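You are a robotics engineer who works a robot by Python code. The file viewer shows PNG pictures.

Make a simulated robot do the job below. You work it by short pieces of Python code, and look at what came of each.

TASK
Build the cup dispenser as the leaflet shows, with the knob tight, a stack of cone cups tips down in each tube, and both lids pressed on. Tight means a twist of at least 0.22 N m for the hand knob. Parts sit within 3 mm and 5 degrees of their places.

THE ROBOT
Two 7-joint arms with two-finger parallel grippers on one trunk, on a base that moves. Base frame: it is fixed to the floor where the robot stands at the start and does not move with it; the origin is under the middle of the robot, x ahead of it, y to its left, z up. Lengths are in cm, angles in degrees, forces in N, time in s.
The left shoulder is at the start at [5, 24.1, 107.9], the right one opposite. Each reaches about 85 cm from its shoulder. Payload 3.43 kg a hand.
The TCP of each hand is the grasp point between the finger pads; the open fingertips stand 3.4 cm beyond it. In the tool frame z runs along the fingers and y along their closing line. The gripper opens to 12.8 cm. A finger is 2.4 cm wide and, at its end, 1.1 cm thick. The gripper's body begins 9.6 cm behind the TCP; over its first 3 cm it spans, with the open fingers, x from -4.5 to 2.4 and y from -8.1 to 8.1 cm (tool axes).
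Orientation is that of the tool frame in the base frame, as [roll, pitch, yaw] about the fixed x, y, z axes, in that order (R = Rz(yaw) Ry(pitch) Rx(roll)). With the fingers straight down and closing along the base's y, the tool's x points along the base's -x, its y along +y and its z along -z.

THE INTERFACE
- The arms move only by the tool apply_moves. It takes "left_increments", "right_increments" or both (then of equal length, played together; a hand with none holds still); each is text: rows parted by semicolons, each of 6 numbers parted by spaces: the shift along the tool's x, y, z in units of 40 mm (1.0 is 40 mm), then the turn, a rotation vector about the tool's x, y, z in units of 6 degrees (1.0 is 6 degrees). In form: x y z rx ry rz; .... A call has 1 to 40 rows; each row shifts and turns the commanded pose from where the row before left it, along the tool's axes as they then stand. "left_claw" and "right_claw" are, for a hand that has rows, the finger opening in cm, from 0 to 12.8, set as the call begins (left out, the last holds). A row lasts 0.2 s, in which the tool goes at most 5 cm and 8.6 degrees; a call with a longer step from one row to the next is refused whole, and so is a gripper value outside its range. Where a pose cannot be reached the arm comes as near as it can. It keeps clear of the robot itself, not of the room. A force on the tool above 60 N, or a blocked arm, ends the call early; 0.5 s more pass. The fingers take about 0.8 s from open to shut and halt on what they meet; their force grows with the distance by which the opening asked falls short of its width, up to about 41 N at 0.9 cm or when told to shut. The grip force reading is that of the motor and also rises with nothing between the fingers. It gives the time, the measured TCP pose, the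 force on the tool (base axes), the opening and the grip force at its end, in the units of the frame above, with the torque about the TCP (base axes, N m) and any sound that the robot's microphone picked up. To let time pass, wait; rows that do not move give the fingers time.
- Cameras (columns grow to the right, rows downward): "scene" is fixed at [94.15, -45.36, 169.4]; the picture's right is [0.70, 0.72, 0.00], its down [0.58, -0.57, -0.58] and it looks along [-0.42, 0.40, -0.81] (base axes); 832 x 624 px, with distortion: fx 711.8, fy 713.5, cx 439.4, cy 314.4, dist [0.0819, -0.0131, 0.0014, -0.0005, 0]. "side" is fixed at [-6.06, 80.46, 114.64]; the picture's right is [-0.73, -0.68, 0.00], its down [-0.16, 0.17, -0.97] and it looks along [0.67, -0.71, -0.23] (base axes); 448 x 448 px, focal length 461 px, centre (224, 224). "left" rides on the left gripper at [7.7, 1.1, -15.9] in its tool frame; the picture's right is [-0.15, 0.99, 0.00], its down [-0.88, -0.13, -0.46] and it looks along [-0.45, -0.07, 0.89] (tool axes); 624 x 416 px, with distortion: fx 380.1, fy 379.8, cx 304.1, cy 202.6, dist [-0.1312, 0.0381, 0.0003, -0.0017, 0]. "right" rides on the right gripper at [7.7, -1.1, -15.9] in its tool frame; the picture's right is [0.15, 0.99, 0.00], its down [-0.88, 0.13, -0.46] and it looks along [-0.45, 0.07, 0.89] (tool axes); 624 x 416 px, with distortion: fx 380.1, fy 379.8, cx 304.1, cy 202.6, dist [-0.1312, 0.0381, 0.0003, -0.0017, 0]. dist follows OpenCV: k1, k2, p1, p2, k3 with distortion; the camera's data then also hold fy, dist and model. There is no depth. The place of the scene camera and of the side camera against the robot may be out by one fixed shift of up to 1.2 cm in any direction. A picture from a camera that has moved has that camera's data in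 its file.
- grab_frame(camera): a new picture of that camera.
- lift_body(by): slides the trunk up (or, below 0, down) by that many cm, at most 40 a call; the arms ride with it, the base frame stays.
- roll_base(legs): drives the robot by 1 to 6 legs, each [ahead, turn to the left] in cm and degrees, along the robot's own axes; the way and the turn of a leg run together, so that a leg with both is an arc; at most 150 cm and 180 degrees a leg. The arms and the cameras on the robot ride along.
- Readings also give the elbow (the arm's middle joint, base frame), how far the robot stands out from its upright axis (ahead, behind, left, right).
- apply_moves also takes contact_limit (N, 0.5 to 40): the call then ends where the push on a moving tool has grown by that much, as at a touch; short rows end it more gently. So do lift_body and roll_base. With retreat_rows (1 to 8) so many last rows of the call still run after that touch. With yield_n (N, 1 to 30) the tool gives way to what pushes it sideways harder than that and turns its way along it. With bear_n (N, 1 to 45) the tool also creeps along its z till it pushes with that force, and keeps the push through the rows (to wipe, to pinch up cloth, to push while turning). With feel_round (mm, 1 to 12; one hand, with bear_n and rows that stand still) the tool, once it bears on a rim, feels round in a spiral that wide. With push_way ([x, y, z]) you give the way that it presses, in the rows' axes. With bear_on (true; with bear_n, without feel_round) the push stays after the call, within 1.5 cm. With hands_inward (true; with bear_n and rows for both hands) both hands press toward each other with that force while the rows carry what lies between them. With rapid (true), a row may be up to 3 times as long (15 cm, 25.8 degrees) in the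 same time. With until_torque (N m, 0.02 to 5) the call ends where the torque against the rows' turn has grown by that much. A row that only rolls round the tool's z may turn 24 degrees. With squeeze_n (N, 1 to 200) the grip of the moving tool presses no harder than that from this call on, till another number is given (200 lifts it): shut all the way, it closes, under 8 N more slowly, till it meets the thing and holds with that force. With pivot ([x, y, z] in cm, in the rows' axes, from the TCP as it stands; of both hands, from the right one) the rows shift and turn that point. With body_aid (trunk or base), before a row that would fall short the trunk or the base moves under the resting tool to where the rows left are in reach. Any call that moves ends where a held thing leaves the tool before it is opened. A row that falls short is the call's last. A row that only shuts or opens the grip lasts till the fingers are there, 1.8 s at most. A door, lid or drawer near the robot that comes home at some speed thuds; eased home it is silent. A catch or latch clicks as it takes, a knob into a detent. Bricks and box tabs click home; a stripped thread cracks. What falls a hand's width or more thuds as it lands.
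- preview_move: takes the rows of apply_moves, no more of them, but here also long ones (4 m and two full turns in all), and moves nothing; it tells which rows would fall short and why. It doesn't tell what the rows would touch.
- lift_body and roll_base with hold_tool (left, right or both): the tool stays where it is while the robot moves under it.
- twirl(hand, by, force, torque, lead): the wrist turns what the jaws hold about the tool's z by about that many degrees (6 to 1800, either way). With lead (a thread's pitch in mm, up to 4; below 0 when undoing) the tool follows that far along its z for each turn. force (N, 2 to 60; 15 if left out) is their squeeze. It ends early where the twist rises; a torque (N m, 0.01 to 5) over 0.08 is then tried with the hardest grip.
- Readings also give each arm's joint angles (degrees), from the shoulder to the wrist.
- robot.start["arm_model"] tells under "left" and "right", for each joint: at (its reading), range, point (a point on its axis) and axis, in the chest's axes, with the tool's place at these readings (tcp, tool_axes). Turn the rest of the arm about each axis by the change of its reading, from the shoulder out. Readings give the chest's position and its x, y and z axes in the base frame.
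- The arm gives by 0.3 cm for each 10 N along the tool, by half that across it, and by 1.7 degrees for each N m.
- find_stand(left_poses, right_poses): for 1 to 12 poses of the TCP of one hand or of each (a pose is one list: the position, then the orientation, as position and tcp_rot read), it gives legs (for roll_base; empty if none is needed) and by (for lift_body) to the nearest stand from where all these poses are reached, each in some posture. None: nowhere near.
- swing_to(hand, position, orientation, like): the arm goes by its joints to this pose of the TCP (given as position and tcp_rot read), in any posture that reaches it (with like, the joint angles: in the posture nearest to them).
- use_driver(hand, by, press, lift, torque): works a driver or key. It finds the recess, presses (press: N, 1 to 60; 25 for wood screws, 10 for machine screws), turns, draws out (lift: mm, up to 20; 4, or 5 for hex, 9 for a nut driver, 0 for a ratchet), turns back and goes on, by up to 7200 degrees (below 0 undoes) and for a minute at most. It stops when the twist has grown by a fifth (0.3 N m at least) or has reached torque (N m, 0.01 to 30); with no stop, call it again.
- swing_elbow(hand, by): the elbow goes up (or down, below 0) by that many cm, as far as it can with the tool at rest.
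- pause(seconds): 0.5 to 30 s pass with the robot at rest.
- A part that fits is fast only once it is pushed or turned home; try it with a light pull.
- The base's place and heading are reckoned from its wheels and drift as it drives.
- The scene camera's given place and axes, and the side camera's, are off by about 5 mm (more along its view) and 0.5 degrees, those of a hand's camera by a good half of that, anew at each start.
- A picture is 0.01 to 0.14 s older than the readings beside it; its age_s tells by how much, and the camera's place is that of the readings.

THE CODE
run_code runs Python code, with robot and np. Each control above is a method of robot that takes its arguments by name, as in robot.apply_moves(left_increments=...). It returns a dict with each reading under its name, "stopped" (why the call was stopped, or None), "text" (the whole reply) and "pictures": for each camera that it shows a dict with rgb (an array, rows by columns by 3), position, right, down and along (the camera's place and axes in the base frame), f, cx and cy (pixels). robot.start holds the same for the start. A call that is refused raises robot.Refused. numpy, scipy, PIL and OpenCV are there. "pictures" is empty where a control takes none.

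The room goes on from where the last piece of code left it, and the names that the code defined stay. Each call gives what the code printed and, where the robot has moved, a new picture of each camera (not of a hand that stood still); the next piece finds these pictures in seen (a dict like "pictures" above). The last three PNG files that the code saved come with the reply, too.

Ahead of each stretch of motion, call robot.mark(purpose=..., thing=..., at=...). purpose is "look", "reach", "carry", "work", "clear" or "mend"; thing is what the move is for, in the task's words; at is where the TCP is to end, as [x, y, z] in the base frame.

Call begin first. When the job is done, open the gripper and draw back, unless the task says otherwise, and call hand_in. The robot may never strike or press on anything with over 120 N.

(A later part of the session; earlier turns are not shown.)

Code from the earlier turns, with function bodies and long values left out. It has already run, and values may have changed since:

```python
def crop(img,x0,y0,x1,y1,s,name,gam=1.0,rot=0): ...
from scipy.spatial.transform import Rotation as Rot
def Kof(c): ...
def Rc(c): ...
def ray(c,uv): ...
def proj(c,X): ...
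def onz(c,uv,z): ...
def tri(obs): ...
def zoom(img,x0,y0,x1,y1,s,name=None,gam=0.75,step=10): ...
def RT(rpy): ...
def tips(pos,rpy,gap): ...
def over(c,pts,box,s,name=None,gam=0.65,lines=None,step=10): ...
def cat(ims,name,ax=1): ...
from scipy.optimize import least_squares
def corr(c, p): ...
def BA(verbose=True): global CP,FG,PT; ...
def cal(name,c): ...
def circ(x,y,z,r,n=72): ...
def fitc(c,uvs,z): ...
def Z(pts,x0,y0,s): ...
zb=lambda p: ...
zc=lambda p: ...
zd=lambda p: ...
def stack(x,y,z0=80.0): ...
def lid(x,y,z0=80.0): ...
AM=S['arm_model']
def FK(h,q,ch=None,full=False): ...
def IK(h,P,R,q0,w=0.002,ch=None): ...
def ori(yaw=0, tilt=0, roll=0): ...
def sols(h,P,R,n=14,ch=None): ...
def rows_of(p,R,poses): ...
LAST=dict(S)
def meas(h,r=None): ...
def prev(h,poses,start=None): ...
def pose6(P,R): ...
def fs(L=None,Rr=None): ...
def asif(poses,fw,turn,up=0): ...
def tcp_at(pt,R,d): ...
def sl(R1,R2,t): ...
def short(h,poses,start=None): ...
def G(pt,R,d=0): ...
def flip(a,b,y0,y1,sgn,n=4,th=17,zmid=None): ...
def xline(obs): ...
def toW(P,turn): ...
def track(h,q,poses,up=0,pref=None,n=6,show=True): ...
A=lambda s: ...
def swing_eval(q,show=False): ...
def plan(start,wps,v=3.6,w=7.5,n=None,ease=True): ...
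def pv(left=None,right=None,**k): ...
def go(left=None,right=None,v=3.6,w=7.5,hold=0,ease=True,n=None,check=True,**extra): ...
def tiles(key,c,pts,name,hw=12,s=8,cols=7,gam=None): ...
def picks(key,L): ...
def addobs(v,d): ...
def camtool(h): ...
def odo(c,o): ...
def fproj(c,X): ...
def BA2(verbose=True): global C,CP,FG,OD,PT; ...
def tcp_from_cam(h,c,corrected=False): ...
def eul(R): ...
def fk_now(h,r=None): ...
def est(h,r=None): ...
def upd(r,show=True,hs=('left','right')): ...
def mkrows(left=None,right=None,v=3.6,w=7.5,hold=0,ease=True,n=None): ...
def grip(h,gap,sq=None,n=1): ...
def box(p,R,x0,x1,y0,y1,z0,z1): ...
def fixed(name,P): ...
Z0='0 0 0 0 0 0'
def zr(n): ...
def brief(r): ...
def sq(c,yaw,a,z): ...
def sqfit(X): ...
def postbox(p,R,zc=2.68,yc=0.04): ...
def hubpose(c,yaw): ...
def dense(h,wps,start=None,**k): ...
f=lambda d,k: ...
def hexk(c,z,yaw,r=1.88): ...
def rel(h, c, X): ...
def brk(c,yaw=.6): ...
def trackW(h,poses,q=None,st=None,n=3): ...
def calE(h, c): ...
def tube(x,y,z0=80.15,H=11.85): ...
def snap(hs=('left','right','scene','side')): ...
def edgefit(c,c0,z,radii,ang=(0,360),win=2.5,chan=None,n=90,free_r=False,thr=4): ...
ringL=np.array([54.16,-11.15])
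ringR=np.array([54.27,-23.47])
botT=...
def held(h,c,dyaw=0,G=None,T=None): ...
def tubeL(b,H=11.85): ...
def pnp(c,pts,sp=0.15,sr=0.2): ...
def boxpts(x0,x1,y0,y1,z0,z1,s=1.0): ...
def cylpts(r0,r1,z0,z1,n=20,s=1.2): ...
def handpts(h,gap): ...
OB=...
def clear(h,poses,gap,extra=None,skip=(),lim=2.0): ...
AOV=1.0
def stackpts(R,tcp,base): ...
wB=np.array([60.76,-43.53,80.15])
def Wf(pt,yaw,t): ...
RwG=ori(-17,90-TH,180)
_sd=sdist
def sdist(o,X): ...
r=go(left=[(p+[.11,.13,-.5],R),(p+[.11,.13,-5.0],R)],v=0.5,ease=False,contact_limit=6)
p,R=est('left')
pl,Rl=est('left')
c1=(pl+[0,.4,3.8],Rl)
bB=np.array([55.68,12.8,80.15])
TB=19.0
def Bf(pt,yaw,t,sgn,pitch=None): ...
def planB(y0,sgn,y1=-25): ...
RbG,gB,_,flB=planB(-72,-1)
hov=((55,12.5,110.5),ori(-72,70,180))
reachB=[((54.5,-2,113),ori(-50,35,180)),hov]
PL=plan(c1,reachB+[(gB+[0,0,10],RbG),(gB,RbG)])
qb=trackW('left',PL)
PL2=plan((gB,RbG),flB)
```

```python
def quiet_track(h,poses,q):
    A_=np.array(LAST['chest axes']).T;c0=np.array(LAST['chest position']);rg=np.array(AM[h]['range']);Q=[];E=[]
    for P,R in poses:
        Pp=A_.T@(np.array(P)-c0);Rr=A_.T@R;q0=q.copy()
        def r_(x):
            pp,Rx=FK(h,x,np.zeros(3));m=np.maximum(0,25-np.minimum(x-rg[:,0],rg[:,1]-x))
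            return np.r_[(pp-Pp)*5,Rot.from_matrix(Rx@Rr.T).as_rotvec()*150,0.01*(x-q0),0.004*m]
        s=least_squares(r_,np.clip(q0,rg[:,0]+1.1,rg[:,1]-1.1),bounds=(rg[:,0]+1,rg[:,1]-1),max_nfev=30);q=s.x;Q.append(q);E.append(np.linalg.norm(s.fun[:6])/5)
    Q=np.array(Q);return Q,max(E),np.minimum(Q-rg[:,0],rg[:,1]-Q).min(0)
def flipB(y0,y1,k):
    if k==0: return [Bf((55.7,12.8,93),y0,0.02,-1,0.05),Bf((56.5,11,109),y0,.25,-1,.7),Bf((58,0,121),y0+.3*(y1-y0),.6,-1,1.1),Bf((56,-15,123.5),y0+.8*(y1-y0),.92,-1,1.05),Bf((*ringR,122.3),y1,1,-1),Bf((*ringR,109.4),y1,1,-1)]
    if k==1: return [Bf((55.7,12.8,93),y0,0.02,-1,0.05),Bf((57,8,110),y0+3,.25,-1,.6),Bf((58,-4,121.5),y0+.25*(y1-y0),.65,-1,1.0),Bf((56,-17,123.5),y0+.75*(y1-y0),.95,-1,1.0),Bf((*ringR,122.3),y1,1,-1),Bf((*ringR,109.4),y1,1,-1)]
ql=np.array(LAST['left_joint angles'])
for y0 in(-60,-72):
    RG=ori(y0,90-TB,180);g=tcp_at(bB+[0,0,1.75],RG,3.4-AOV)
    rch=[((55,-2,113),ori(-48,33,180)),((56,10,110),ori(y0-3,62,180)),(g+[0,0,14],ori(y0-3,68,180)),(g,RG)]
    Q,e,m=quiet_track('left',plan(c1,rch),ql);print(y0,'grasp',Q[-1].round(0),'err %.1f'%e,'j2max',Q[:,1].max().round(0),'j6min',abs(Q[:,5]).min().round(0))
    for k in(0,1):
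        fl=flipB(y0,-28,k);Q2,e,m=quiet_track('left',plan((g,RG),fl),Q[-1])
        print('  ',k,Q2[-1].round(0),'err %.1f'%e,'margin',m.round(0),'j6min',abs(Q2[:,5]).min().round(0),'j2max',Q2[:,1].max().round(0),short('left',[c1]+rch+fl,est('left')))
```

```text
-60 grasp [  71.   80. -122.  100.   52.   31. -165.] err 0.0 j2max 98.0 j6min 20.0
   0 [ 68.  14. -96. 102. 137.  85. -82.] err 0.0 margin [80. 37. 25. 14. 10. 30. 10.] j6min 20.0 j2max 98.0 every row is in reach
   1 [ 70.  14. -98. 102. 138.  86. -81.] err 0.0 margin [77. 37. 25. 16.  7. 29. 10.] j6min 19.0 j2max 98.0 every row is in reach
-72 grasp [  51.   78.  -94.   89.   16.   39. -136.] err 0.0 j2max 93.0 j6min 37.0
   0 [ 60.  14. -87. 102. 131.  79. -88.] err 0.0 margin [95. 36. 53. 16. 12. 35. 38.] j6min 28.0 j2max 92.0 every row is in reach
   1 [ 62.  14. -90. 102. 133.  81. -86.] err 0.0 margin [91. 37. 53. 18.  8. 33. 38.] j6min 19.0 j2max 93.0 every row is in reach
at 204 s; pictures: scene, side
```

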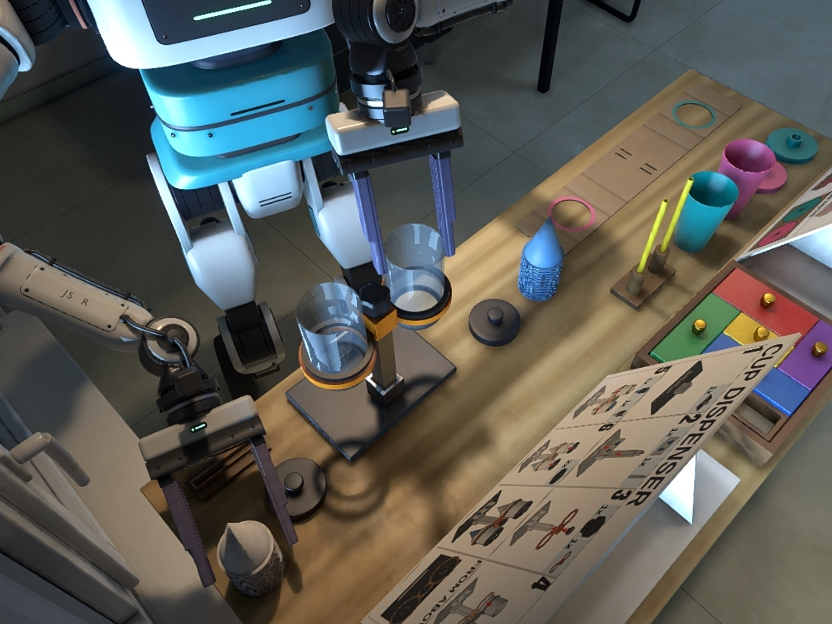

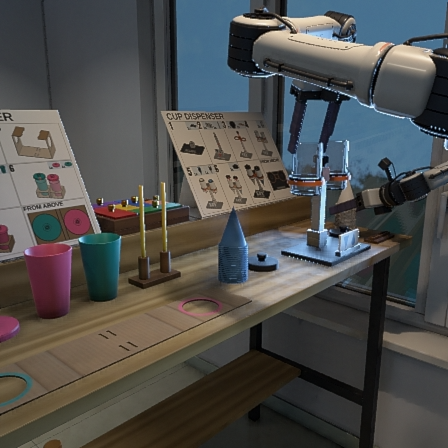

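```python
RbG=ori(-72,90-TB,180);gB=tcp_at(bB+[0,0,1.75],RbG,3.4-AOV)
robot.mark(purpose='clear',thing='left tube',at=list(c1[0]))
dl=Rl.T@np.array([0,.4,3.8])/4
r=upd(robot.apply_moves(left_increments='; '.join([Z0,Z0,Z0,f(dl,.35),f(dl,.65)]),left_claw=8.4),True,['left'])
robot.mark(purpose='reach',thing='blue stack of cone cups',at=list(gB))
r=go(left=[((55,-2,113),ori(-48,33,180)),((56,10.5,110.5),ori(-75,69,180))])
P33=snap();S33=dict(LAST)
cR=calE('right',P33['right'])
def stackL(b): return [circ(b[0],b[1],b[2]+.1,3.1),circ(b[0],b[1],b[2]+7.2,3.1),np.array([b,b+[0,0,15.4]])]
print(edgefit(cR,wB,87.3,[3.1],[(110,260)],win=6,free_r=True,thr=2))
over(cR,None,(225,0,400,300),4,'a.png',0.55,stackL(wB))
```

```text
t 205.6 stopped: None
  left [53.43, -10.31, 112.24] [179.8, -20.2, -24.9] F [0.2, 0.6, -0.5] T [0.0, 0.03, 0.02] gap 8.39 gf 0.2 
    q [108.7, 24.0, -82.6, 87.2, -90.7, 95.2, 58.5] elb [42.74, 21.72, 125.84]
t 208.6 stopped: None
  left [56.04, 10.24, 110.32] [179.9, -69.0, -75.1] F [-0.4, -0.1, -0.2] T [-0.01, -0.02, -0.02] gap 8.39 gf 0.0 
    q [74.2, 88.5, -69.2, 108.1, -36.6, 43.3, -57.5] elb [25.84, 49.03, 116.42]
[ 61.   -43.75   0.07   0.01  90.  ]
at 209 s; pictures: scene, left, side, a.png
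```

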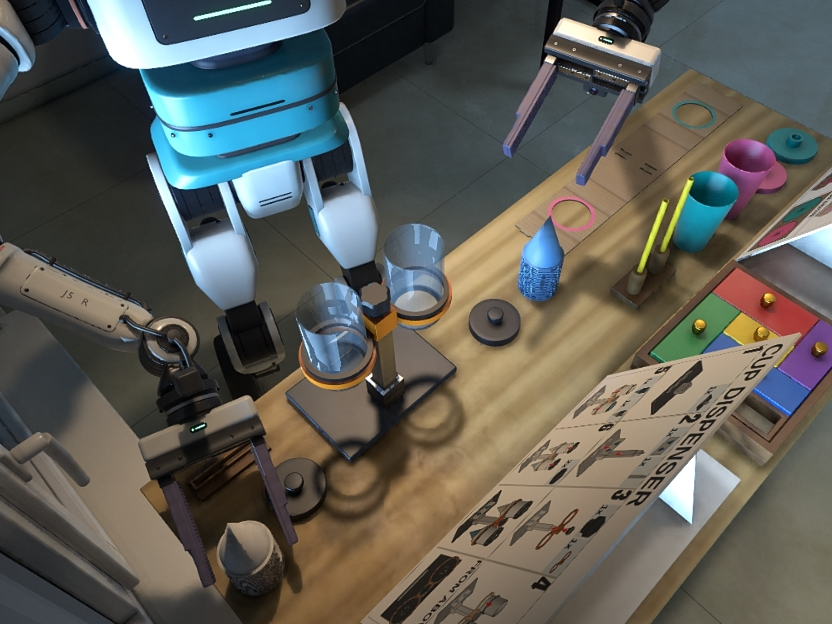

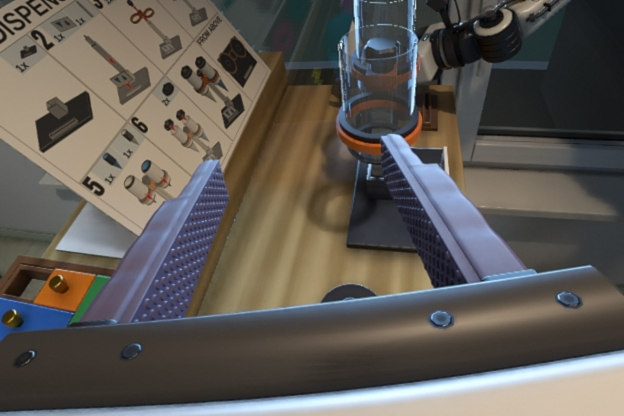

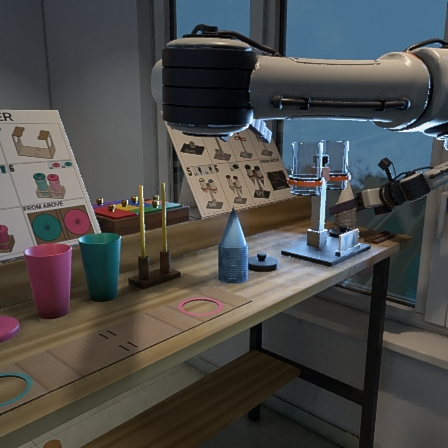

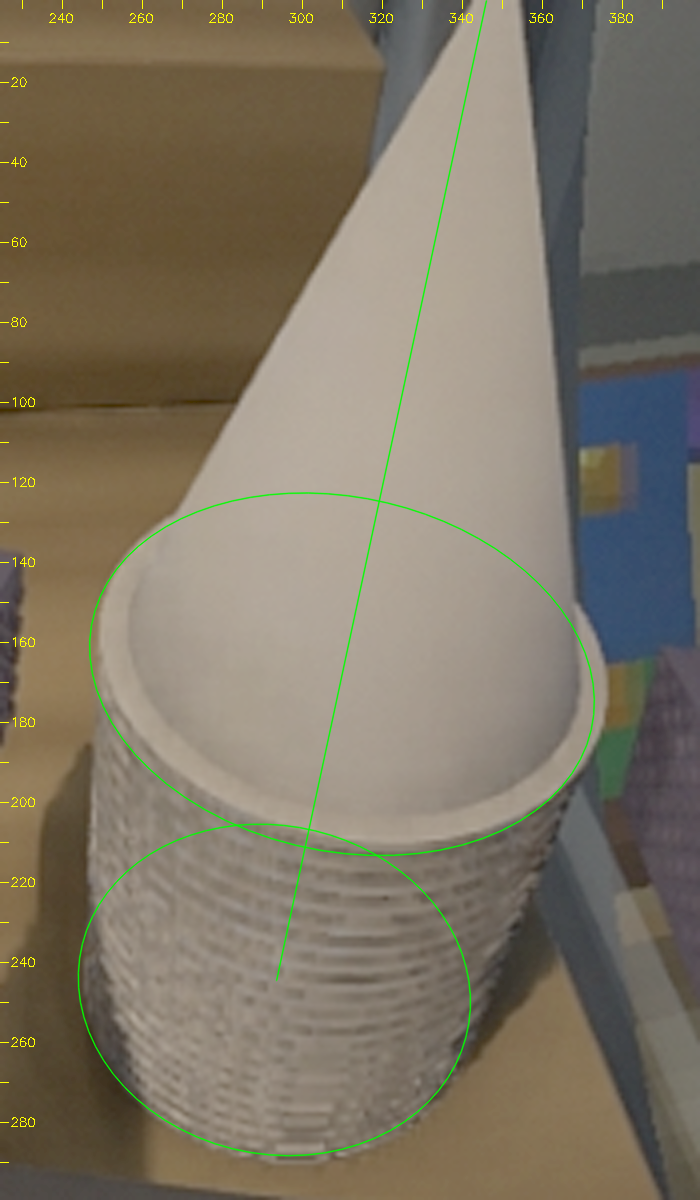

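```python
wB2=np.array([60.73,-43.64,80.15]);gW=tcp_at(wB2+[0,0,1.85],RwG,3.4-AOV)
robot.mark(purpose='reach',thing='white stack of cone cups',at=list(gW))
r=go(right=[(gW+[0,0,1.5],RwG),(gW,RwG)],v=0.9,contact_limit=5,right_claw=7.8)
print(est('right')[0]-gW)
P34=snap(('right','scene','side'))
over(calE('right',P34['right']),None,(225,0,400,300),4,'a.png',0.55,stackL(wB2))
```

```text
t 210.8 stopped: None
  right [58.58, -42.98, 82.86] [-180.0, -67.4, -16.9] F [-0.1, -0.8, 0.0] T [0.02, 0.0, -0.02] gap 7.77 gf 0.0 
    q [72.9, 34.0, -110.2, 79.2, -9.8, -42.9, -67.5] elb [14.54, -48.03, 107.93]
[-0.03  0.   -0.04]
at 211 s; pictures: scene, right, side, a.png
```

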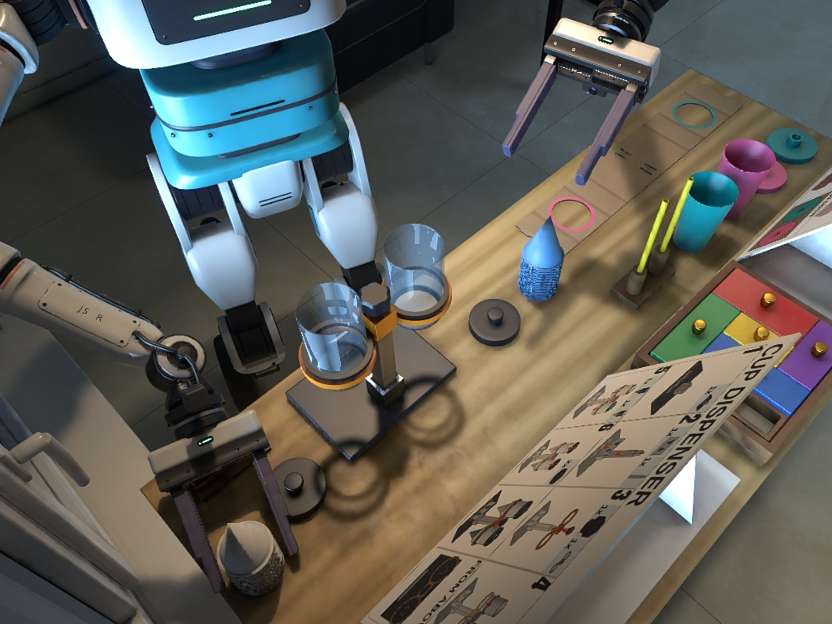

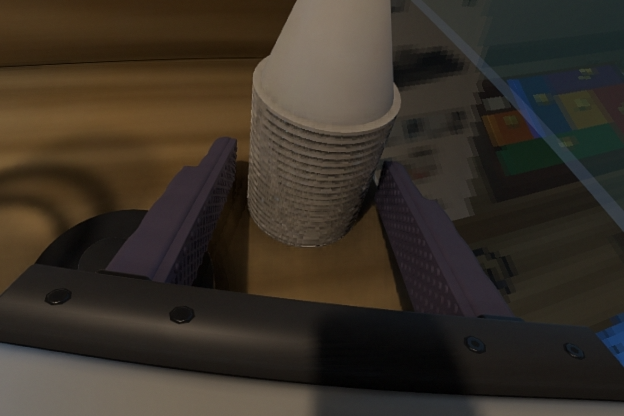

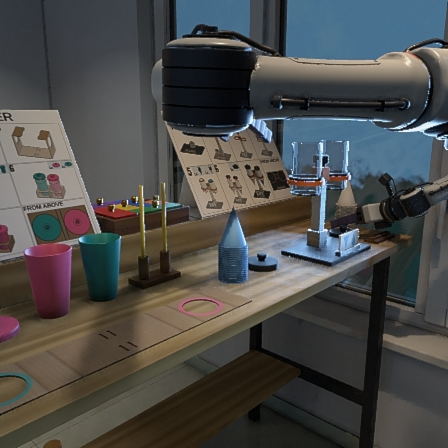

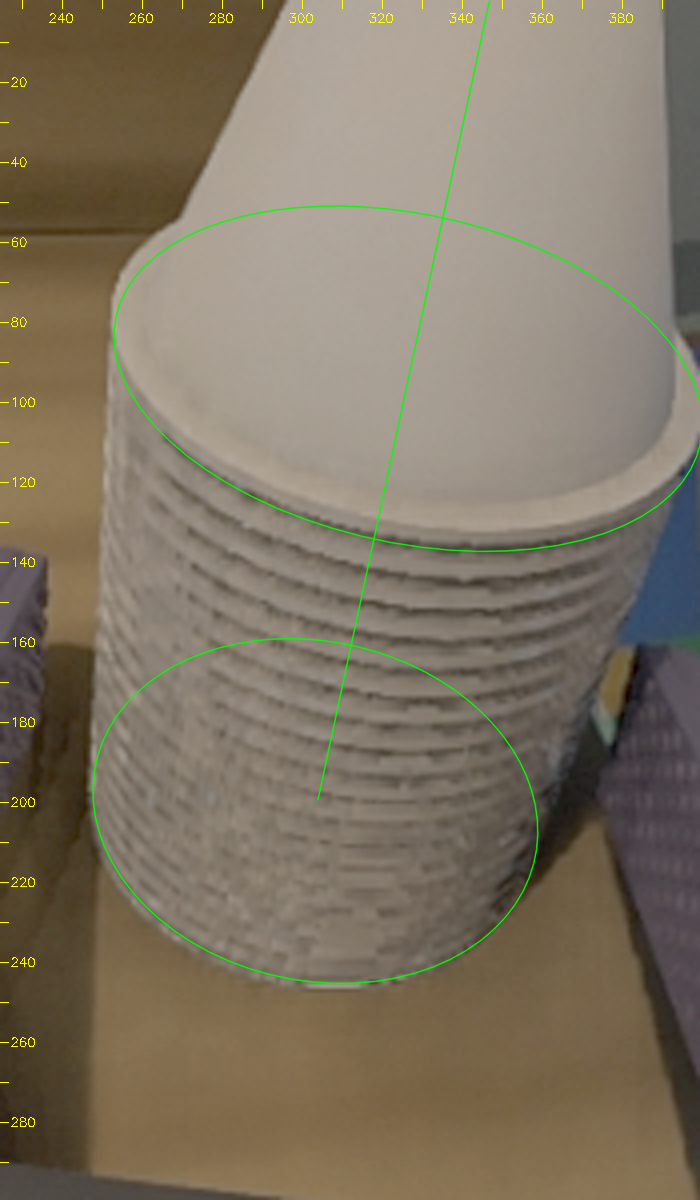

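```python
r=upd(robot.apply_moves(right_increments=zr(2),right_claw=0,squeeze_n=20),True,['right'])
P35=snap();S35=dict(LAST);G35=est('right')
cR=calE('right',P35['right']);cs=fixed('scene',P35)
def stackL(b): return [circ(b[0],b[1],b[2]+.1,3.12),circ(b[0],b[1],b[2]+7.4,3.12),np.array([b,b+[0,0,15.4]])]
print('foot',edgefit(cR,wB2,80.2,[3.12],[(95,230)],win=4,thr=2),'rim',edgefit(cR,wB2,87.52,[3.12],[(95,260)],win=4,thr=2),G35[0])
tl_=edgefit(cs,ringL,107.4,[3.47],[(50,215)],win=3,thr=2);tr_=edgefit(cs,ringR,107.4,[3.47],[(50,215)],win=3,thr=2);print(tl_,tr_)
LN=tubeL(np.r_[tl_[:2],95.55])+tubeL(np.r_[tr_[:2],95.55])
cat([over(cs,None,(285,215,460,395),5,None,0.6,LN),over(calE('left',P35['left']),None,(325,0,435,175),5,None,0.6,LN)],'a.png')
over(cR,None,(225,0,410,260),4,'b.png',0.55,stackL(wB2))
flipW=[Wf((60.76,-43.3,92),-18,0),Wf((60.3,-39,108),-24,.15),Wf((58,-28,119.5),-16,.55),Wf((55.3,-17.5,123),-5,.9),Wf((*ringL,122.3),0,1),Wf((*ringL,110.6),0,1)]
PL2=plan(G35,flipW);clear('right',PL2,6.2,stackpts(G35[1],G35[0],wB2),skip=('white',));trackW('right',PL2);print(len(PL2),short('right',PL2,G35))
```

```text
t 212.2 stopped: None
  right [58.59, -42.97, 82.86] [-180.0, -67.4, -16.9] F [-0.4, -0.3, 0.2] T [0.02, 0.01, 0.05] gap 6.09 gf 19.8 
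    q [72.9, 34.0, -110.2, 79.2, -9.8, -42.8, -67.5] elb [14.54, -48.03, 107.93]
foot [ 60.74 -43.56   0.     0.05  87.  ] rim [ 60.75 -43.54   0.     0.04  88.  ] [ 58.66 -42.95  82.89]
[ 54.17 -11.26   0.     0.03  90.  ] [ 54.29 -23.44   0.     0.04  89.  ]
   close: [((-3.48, 32), ('held', 'tubeL')), ((-0.48, 34), ('held', 'ringL')), ((0.99, 34), ('fing', 'tubeL')), ((1.25, 0), ('held', 'table')), ((1.57, 0), ('fing', 'table')), ((1.58, 34), ('held', 'post')), ((1.8, 0), ('fing', 'lidR')), ((1.82, 0), ('body', 'holderrail')), ((1.88, 6), ('body', 'tubeR'))]
   0 q [  75.   35. -110.   81.   -8.  -44.  -69.] elb [ 15. -48. 109.] wr [ 38. -37.  93.] err 0.0
   3 q [  87.   39. -111.   92.    7.  -49.  -79.] elb [ 14. -50. 114.] wr [ 38. -36. 103.] err 0.0
   6 q [  92.   38. -103.  100.   15.  -62.  -72.] elb [ 14. -50. 117.] wr [ 38. -32. 111.] err 0.0
   9 q [ 93.  35. -93. 104.  17. -73. -57.] elb [ 16. -49. 118.] wr [ 37. -27. 117.] err 0.0
   12 q [ 90.  33. -85. 107.  15. -77. -39.] elb [ 17. -48. 117.] wr [ 36. -25. 119.] err 0.0
   15 q [ 85.  31. -78. 111.   7. -78. -21.] elb [ 17. -47. 115.] wr [ 34. -23. 120.] err 0.0
   18 q [ 79.  28. -74. 114.  -6. -79.  -3.] elb [ 18. -46. 111.] wr [ 33. -21. 118.] err 0.0
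   21 q [ 72.  24. -70. 115. -17. -76.  15.] elb [ 19. -44. 108.] wr [ 32. -19. 117.] err 0.0
   24 q [ 65.  21. -65. 116. -24. -71.  32.] elb [ 19. -43. 105.] wr [ 31. -18. 116.] err 0.0
   27 q [ 58.  15. -62. 117. -31. -67.  48.] elb [ 19. -39. 101.] wr [ 31. -15. 115.] err 0.0
   30 q [ 50.   8. -63. 114. -43. -60.  67.] elb [ 18. -35.  97.] wr [ 30. -11. 111.] err 0.0
   33 q [ 41.  11. -69. 108. -60. -56.  82.] elb [ 14. -35.  94.] wr [ 30. -11. 102.] err 0.0
   34 q [ 40.  11. -70. 107. -63. -55.  84.] elb [ 14. -35.  93.] wr [ 30. -11. 101.] err 0.0
   elbow y range -50.1 -34.9
35 every row is in reach
at 212 s; pictures: scene, right, side, a.png, b.png
```

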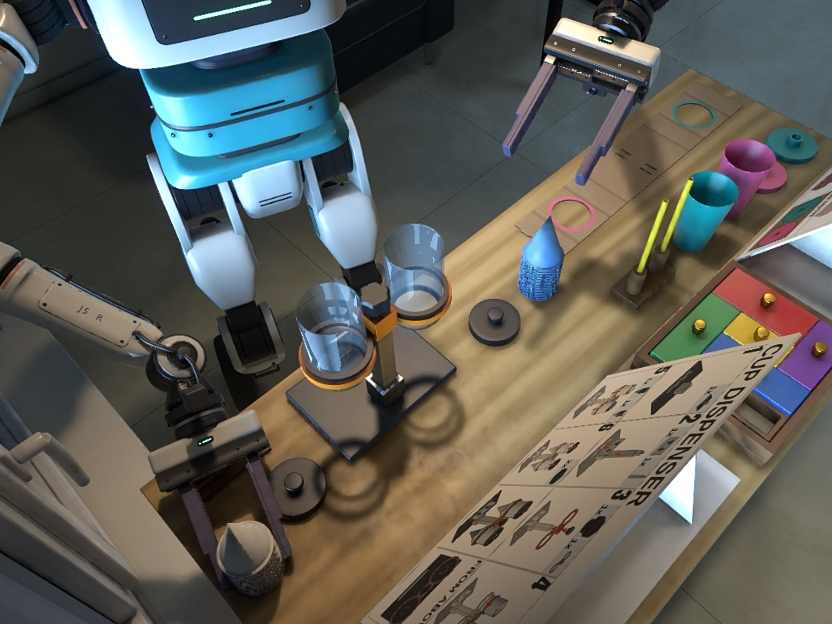

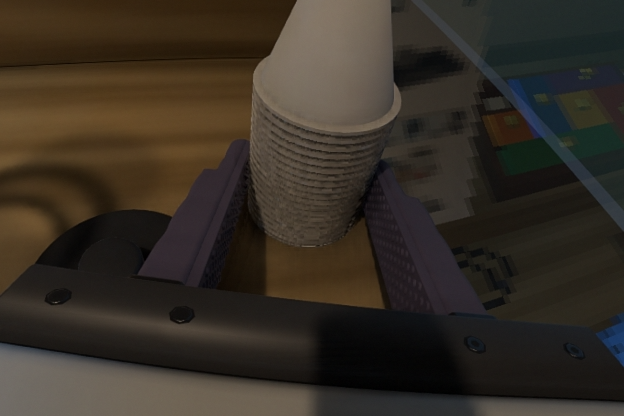

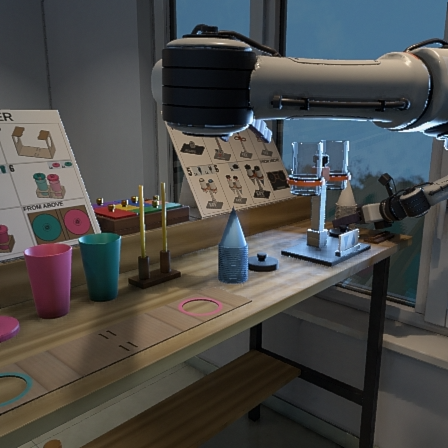

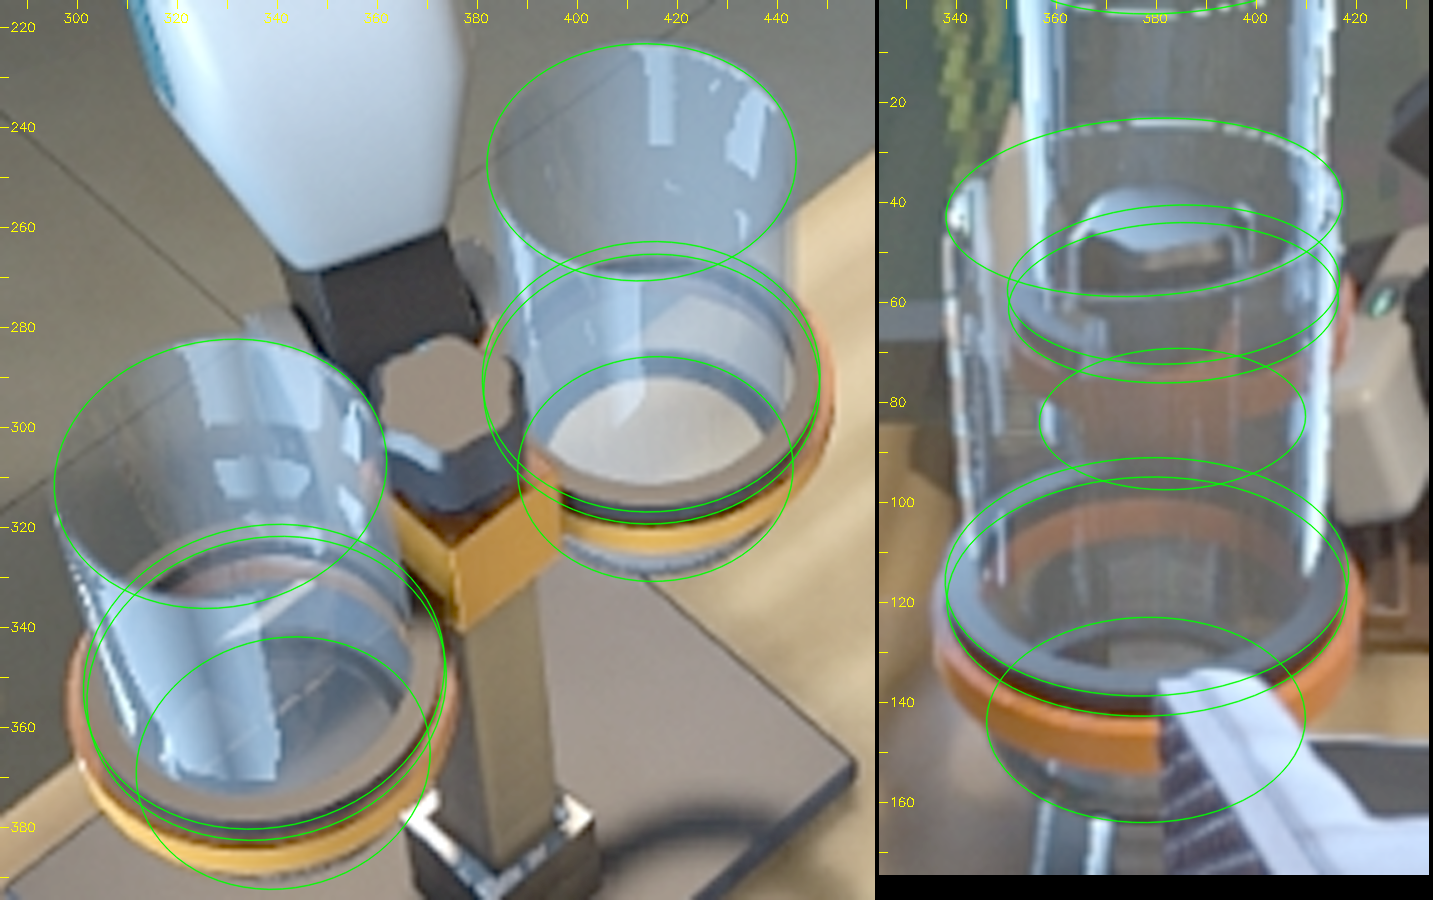

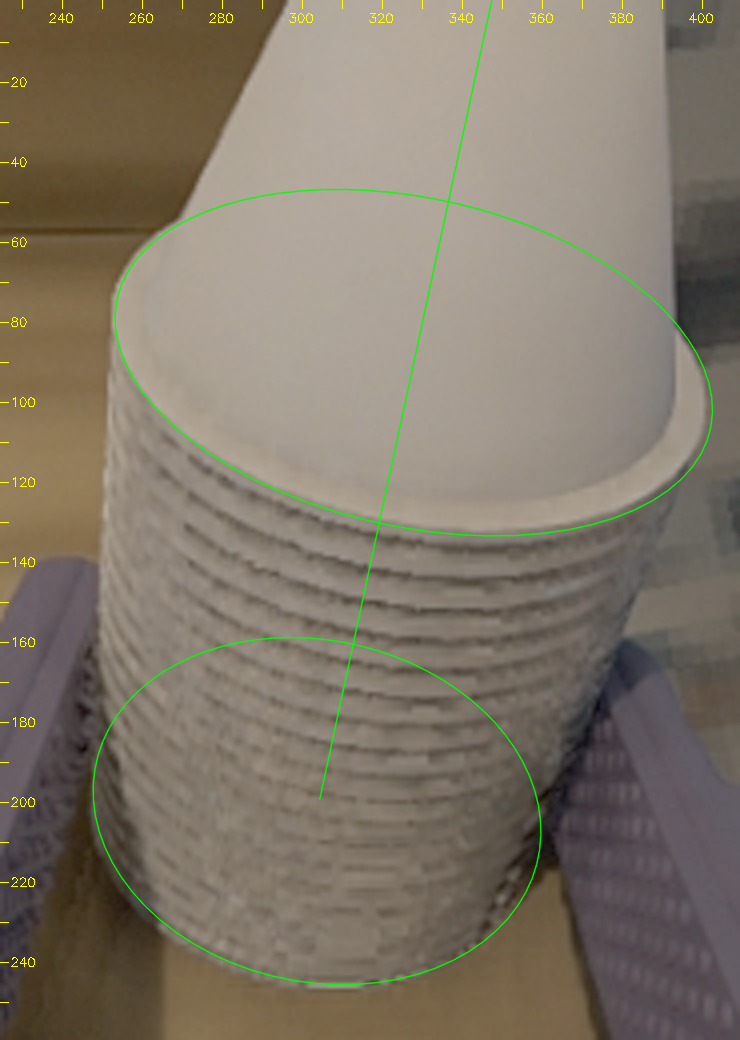

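```python
def flipped(G,base,yaw_from,yaw_to,c):
    bT=G[1].T@(np.array(base)-G[0]);ax=np.array([np.cos(np.radians(yaw_from)),np.sin(np.radians(yaw_from)),0])
    R=Rot.from_euler('z',yaw_to-yaw_from,degrees=True).as_matrix()@Rot.from_rotvec(np.pi*ax).as_matrix()@G[1]
    return (np.array(c,float)-R@bT,R)
wB3=np.array([60.73,-43.61,80.15]);mL=np.array([54.17,-11.26])
FW=lambda z,xy=None:flipped(G35,wB3,-17,0,(*(mL if xy is None else xy),z))
wbT=G35[1].T@(wB3-G35[0]);waT=G35[1].T@np.array([0,0,1.])
flipW=[Wf((60.76,-43.3,92),-18,0),Wf((60.3,-39.3,108),-24,.15),Wf((58,-28,119.5),-16,.55),Wf((55.3,-17.5,123),-5,.9),FW(124.2),FW(120.5),FW(116.4)]
PL2=plan(G35,flipW);clear('right',PL2,6.2,stackpts(G35[1],G35[0],wB3),skip=('white','tubeL'))
for p,R in PL2[-12:]: print((p+R@(wbT+15.4*waT)).round(1),end=' ')
robot.mark(purpose='carry',thing='white stack of cone cups',at=list(FW(111.4)[0]))
r=go(right=flipW)
P36=snap();S36=dict(LAST);p,R=est('right');print(p+R@wbT,p+R@(wbT+7.4*waT),R@waT)
```

```text
close: [((1.25, 0), ('held', 'table')), ((1.5, 33), ('held', 'ringL')), ((1.57, 0), ('fing', 'table')), ((1.79, 0), ('fing', 'lidR')), ((1.82, 0), ('body', 'holderrail'))]
[ 51.3 -32.5 113.2] [ 51.9 -30.8 112.4] [ 52.5 -28.8 111.7] [ 53.  -26.6 111. ] [ 53.4 -24.2 110.5] [ 53.7 -21.3 110. ] [ 53.9 -17.9 109.7] [ 54.1 -14.3 109.3] [ 54.2 -11.3 108.2] [ 54.2 -11.3 104.7] [ 54.2 -11.3 102.3] [ 54.2 -11.3 101. ] t 219.6 stopped: None
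  right [51.92, -11.01, 113.57] [-0.1, 67.5, -0.5] F [0.5, 0.9, 0.4] T [0.0, -0.02, 0.04] gap 6.08 gf 19.6 
    q [42.6, 9.9, -67.5, 110.3, -55.9, -56.9, 76.8] elb [15.37, -34.75, 94.16]
[ 54.13 -11.01 116.35] [ 54.11 -11.02 108.95] [-0. -0. -1.]
at 220 s; pictures: scene, right, side
```

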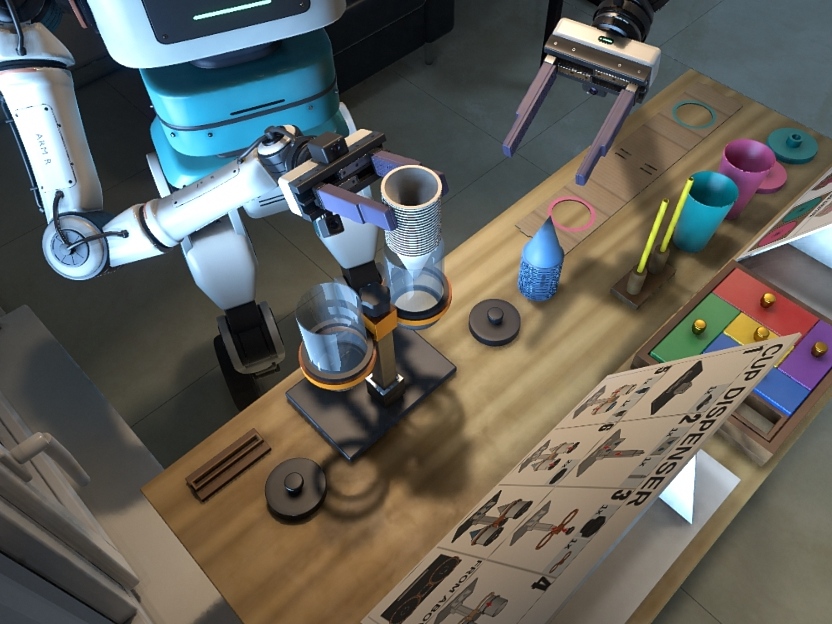

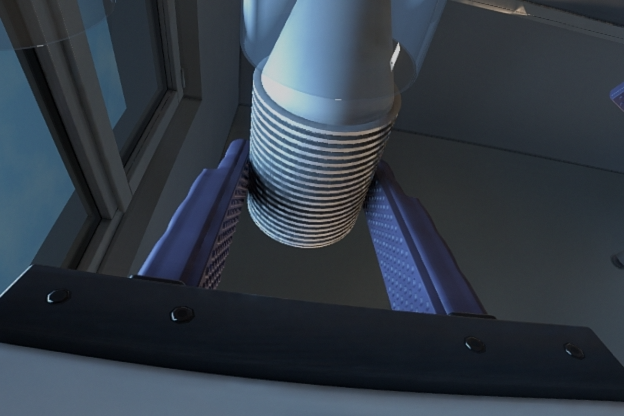

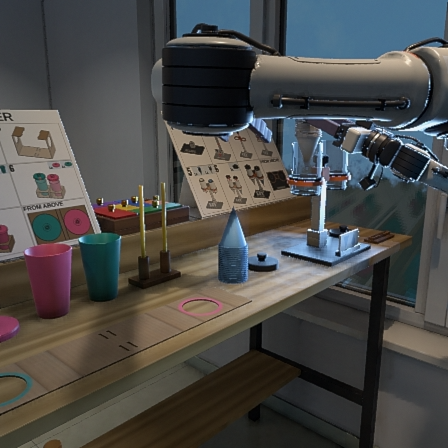

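```python
import inspect
p,R=est('right'); top=p+R@wbT; ax=R@waT; print(top,ax)
def stk(top,ax):
    a=ax/np.linalg.norm(ax);u=np.cross(a,[0,1,0]);u/=np.linalg.norm(u);v=np.cross(a,u);t=np.linspace(0,2*np.pi,73)
    cc=lambda s,r:top+a*s+r*(np.outer(np.cos(t),u)+np.outer(np.sin(t),v))
    return [cc(0,3.1),cc(7.4,3.1),np.array([top,top+15.4*a])]
L=stk(top,ax)+[circ(*mL,107.4,3.47),circ(*mL,107.4,3.22)]
cs=fixed('scene',P36);cd=fixed('side',P36);cl=calE('left',P36['left']);cr=calE('right',P36['right'])
ims=[]
for c in (cs,cd):
    u=proj(c,np.array([[*mL,109]]))[0].astype(int);print(u)
    b=(u[0]-45,u[1]-55,u[0]+45,u[1]+45)
    ims+=[over(c,None,b,5,None,0.7,L),over(c,None,b,5,None,0.7,None)]
cat(ims[:2],'a.png');cat(ims[2:],'b.png')
cat([over(cr,None,(0,0,624,416),1.5 and 2,None,0.7,L,step=50),over(cl,None,(280,0,480,140),6,None,0.7,L)],'c.png',0)
```

```text
[ 54.13 -11.01 116.35] [-0. -0. -1.]
[412 236]
[307 135]
at 220 s; pictures: a.png, b.png, c.png
```

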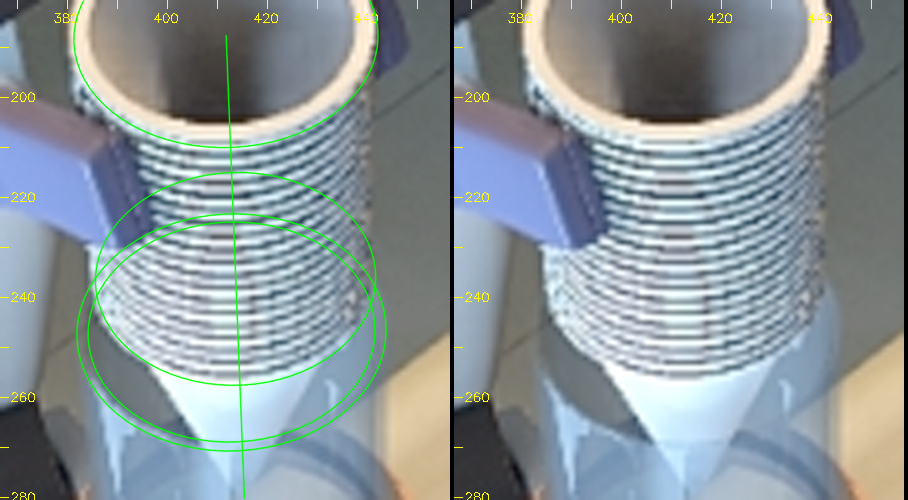

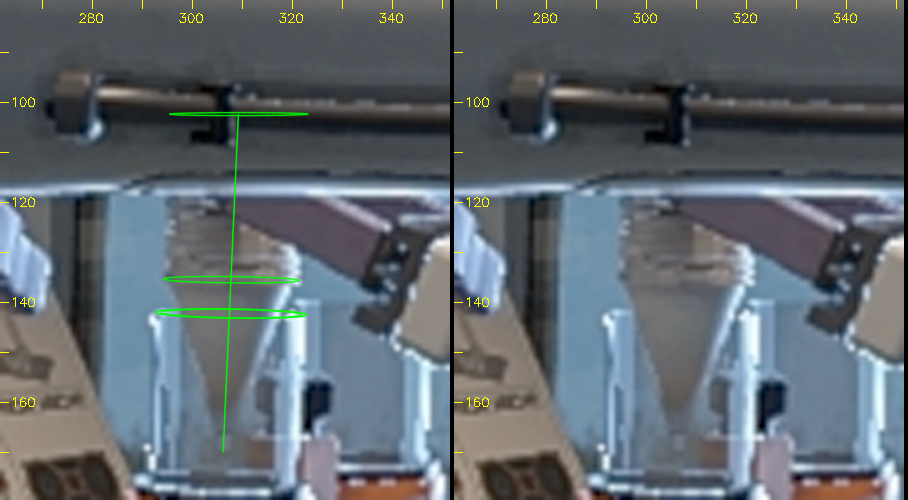

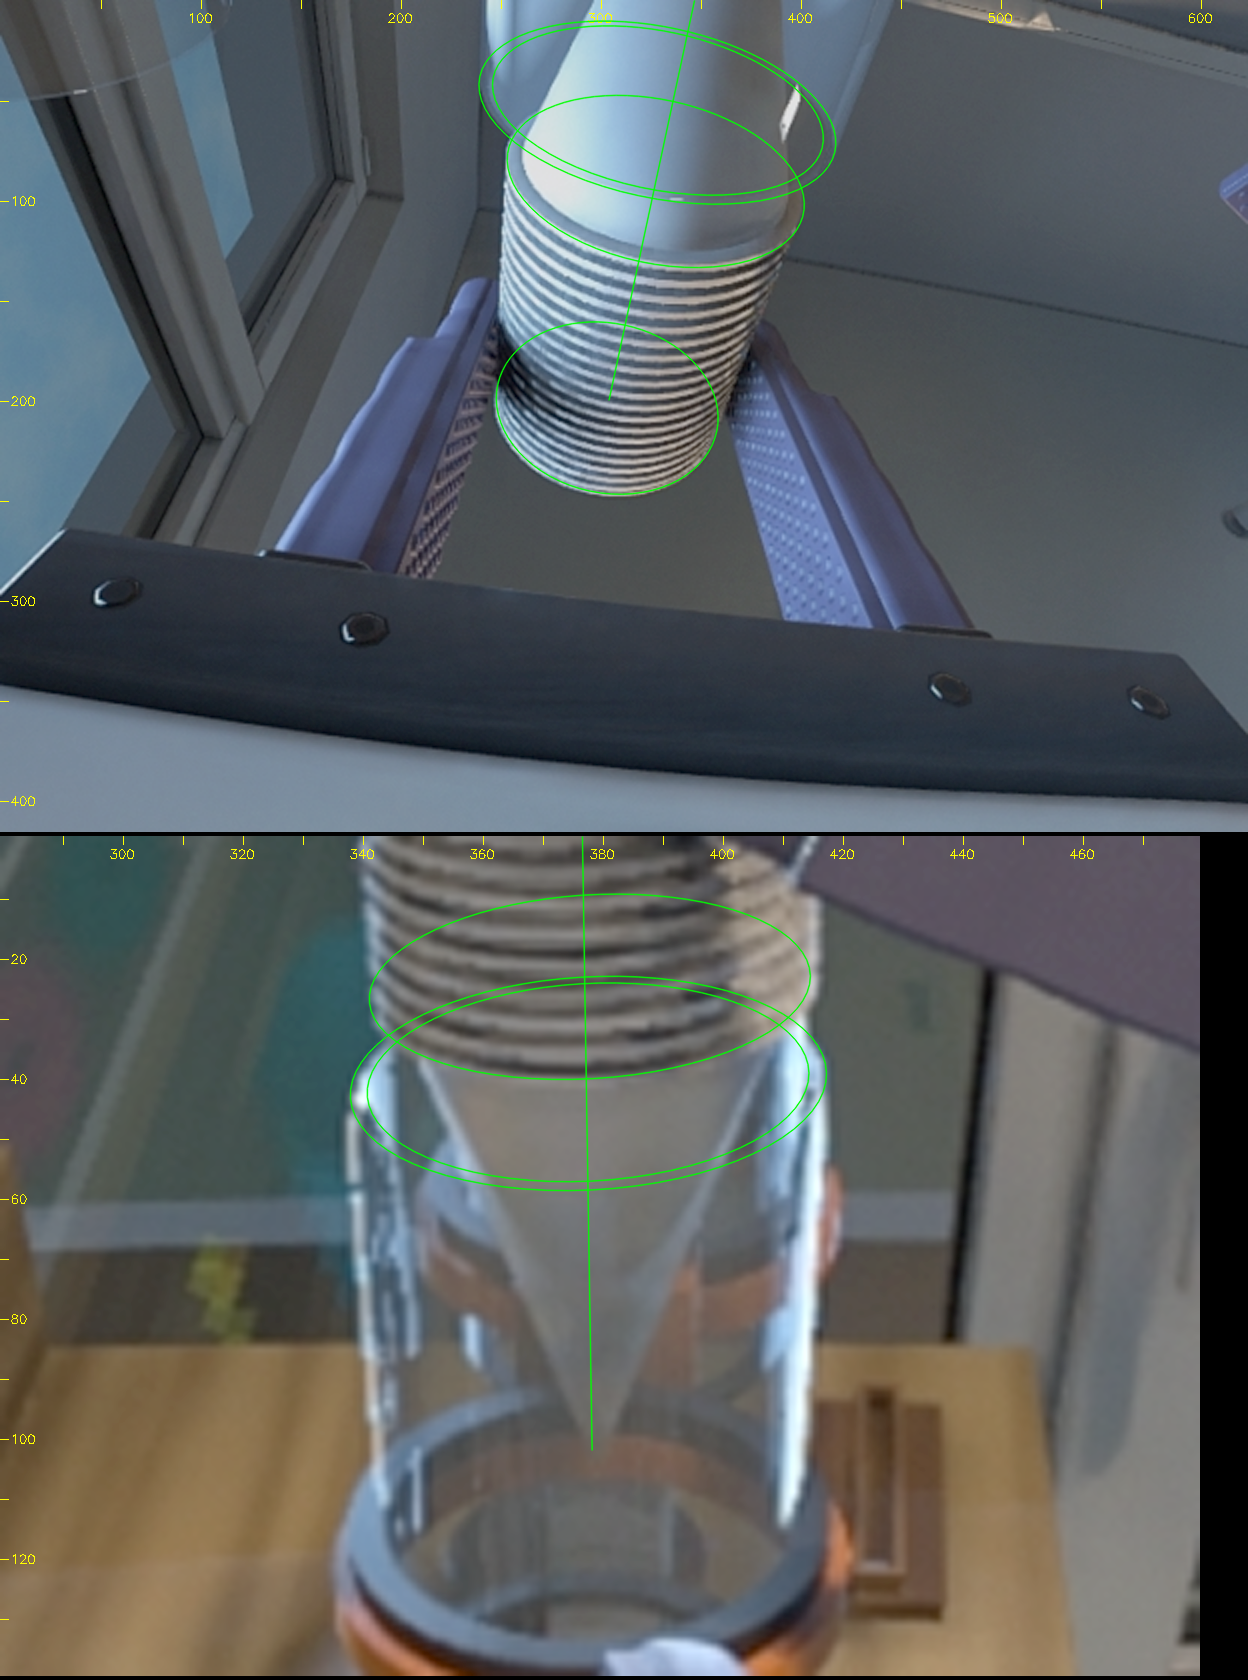

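```python
cat([over(cr,None,(225,0,445,160),5,None,0.8,L),over(cr,None,(225,0,445,160),5,None,0.8,None)],'c.png',0)
print(cr['position'])
```

```text
[ 40.29 -12.32 100.5 ]
at 220 s; pictures: c.png
```

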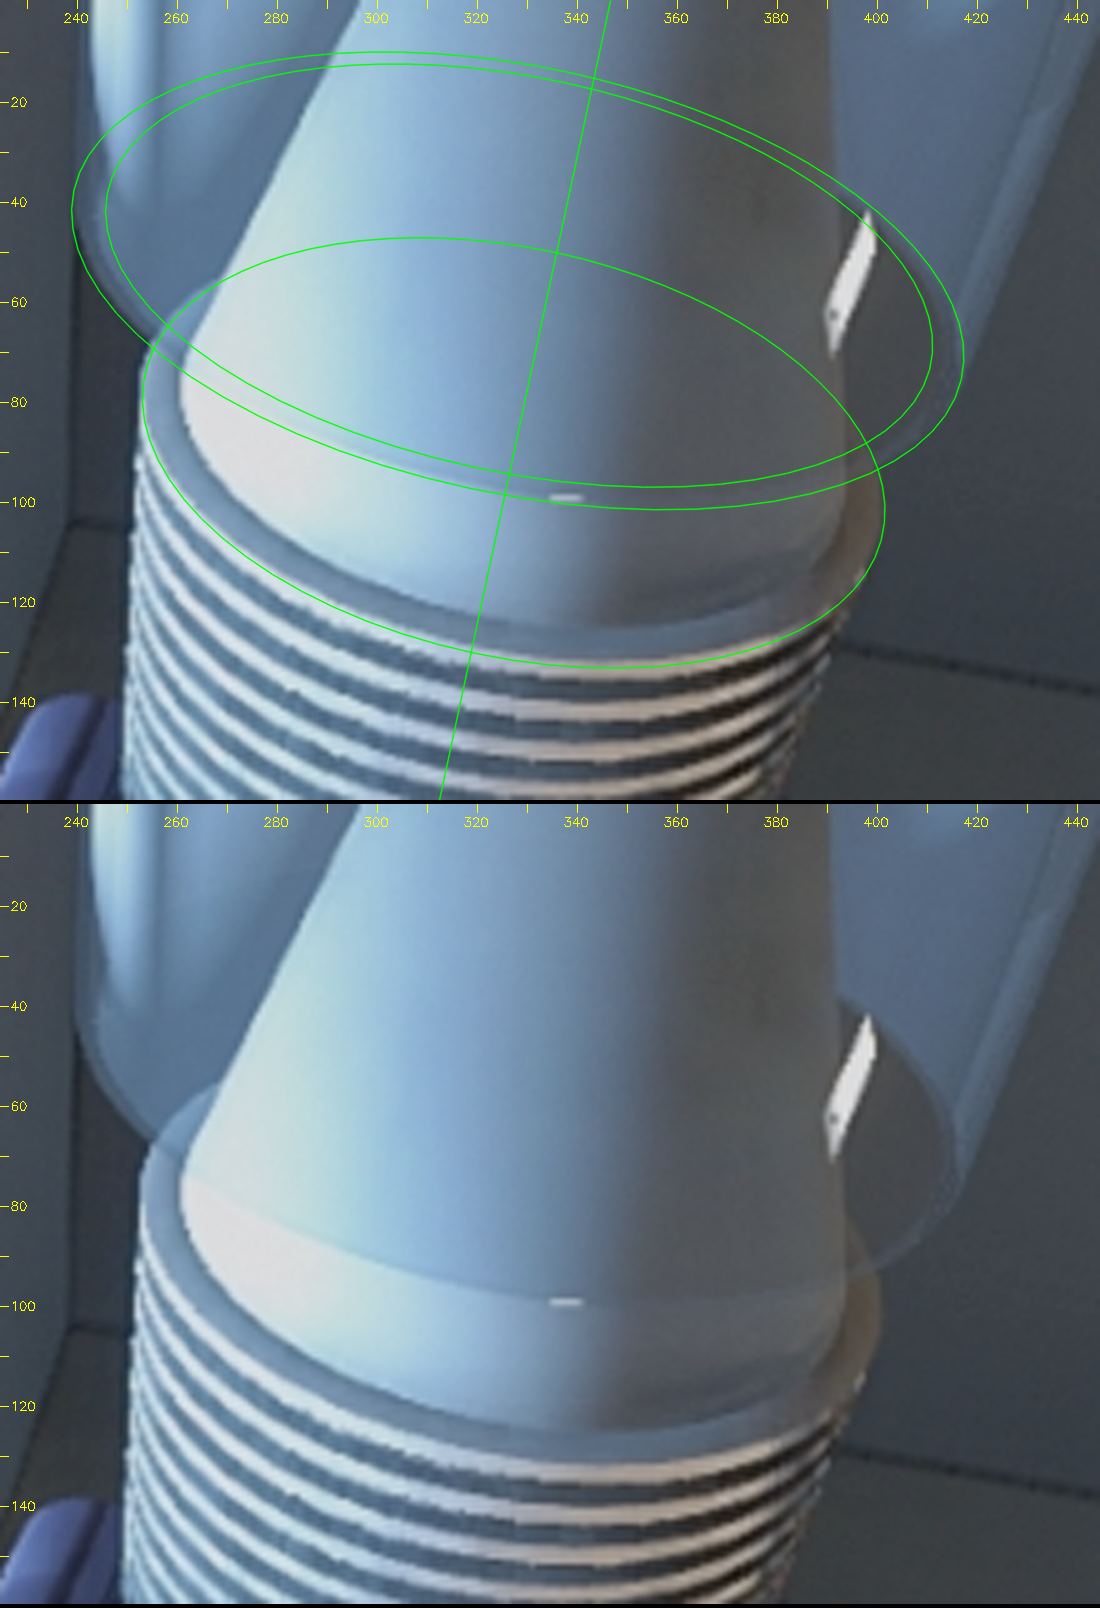

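```python
p,R=est('right')
d=np.array([0.08,-0.21,0])
robot.mark(purpose='carry',thing='white stack of cone cups',at=list(p+d+[0,0,-4.85]))
r=go(right=[(p+d+[0,0,-0.7],R),(p+d+[0,0,-1.4],R),(p+d+[0,0,-3.0],R),(p+d+[0,0,-4.85],R)],v=0.5,contact_limit=4)
p,R=est('right'); print(p+R@wbT,R@waT)
```

```text
t 222.4 stopped: None
  right [51.94, -11.64, 108.84] [-0.1, 67.5, -0.6] F [0.8, 0.7, -0.8] T [0.0, -0.03, 0.02] gap 6.08 gf 19.7 
    q [38.9, 11.9, -70.0, 106.3, -64.5, -55.3, 85.6] elb [13.51, -35.36, 92.77]
[ 54.12 -11.59 111.61] [-0. -0. -1.]
at 222 s; pictures: scene, right, side
```

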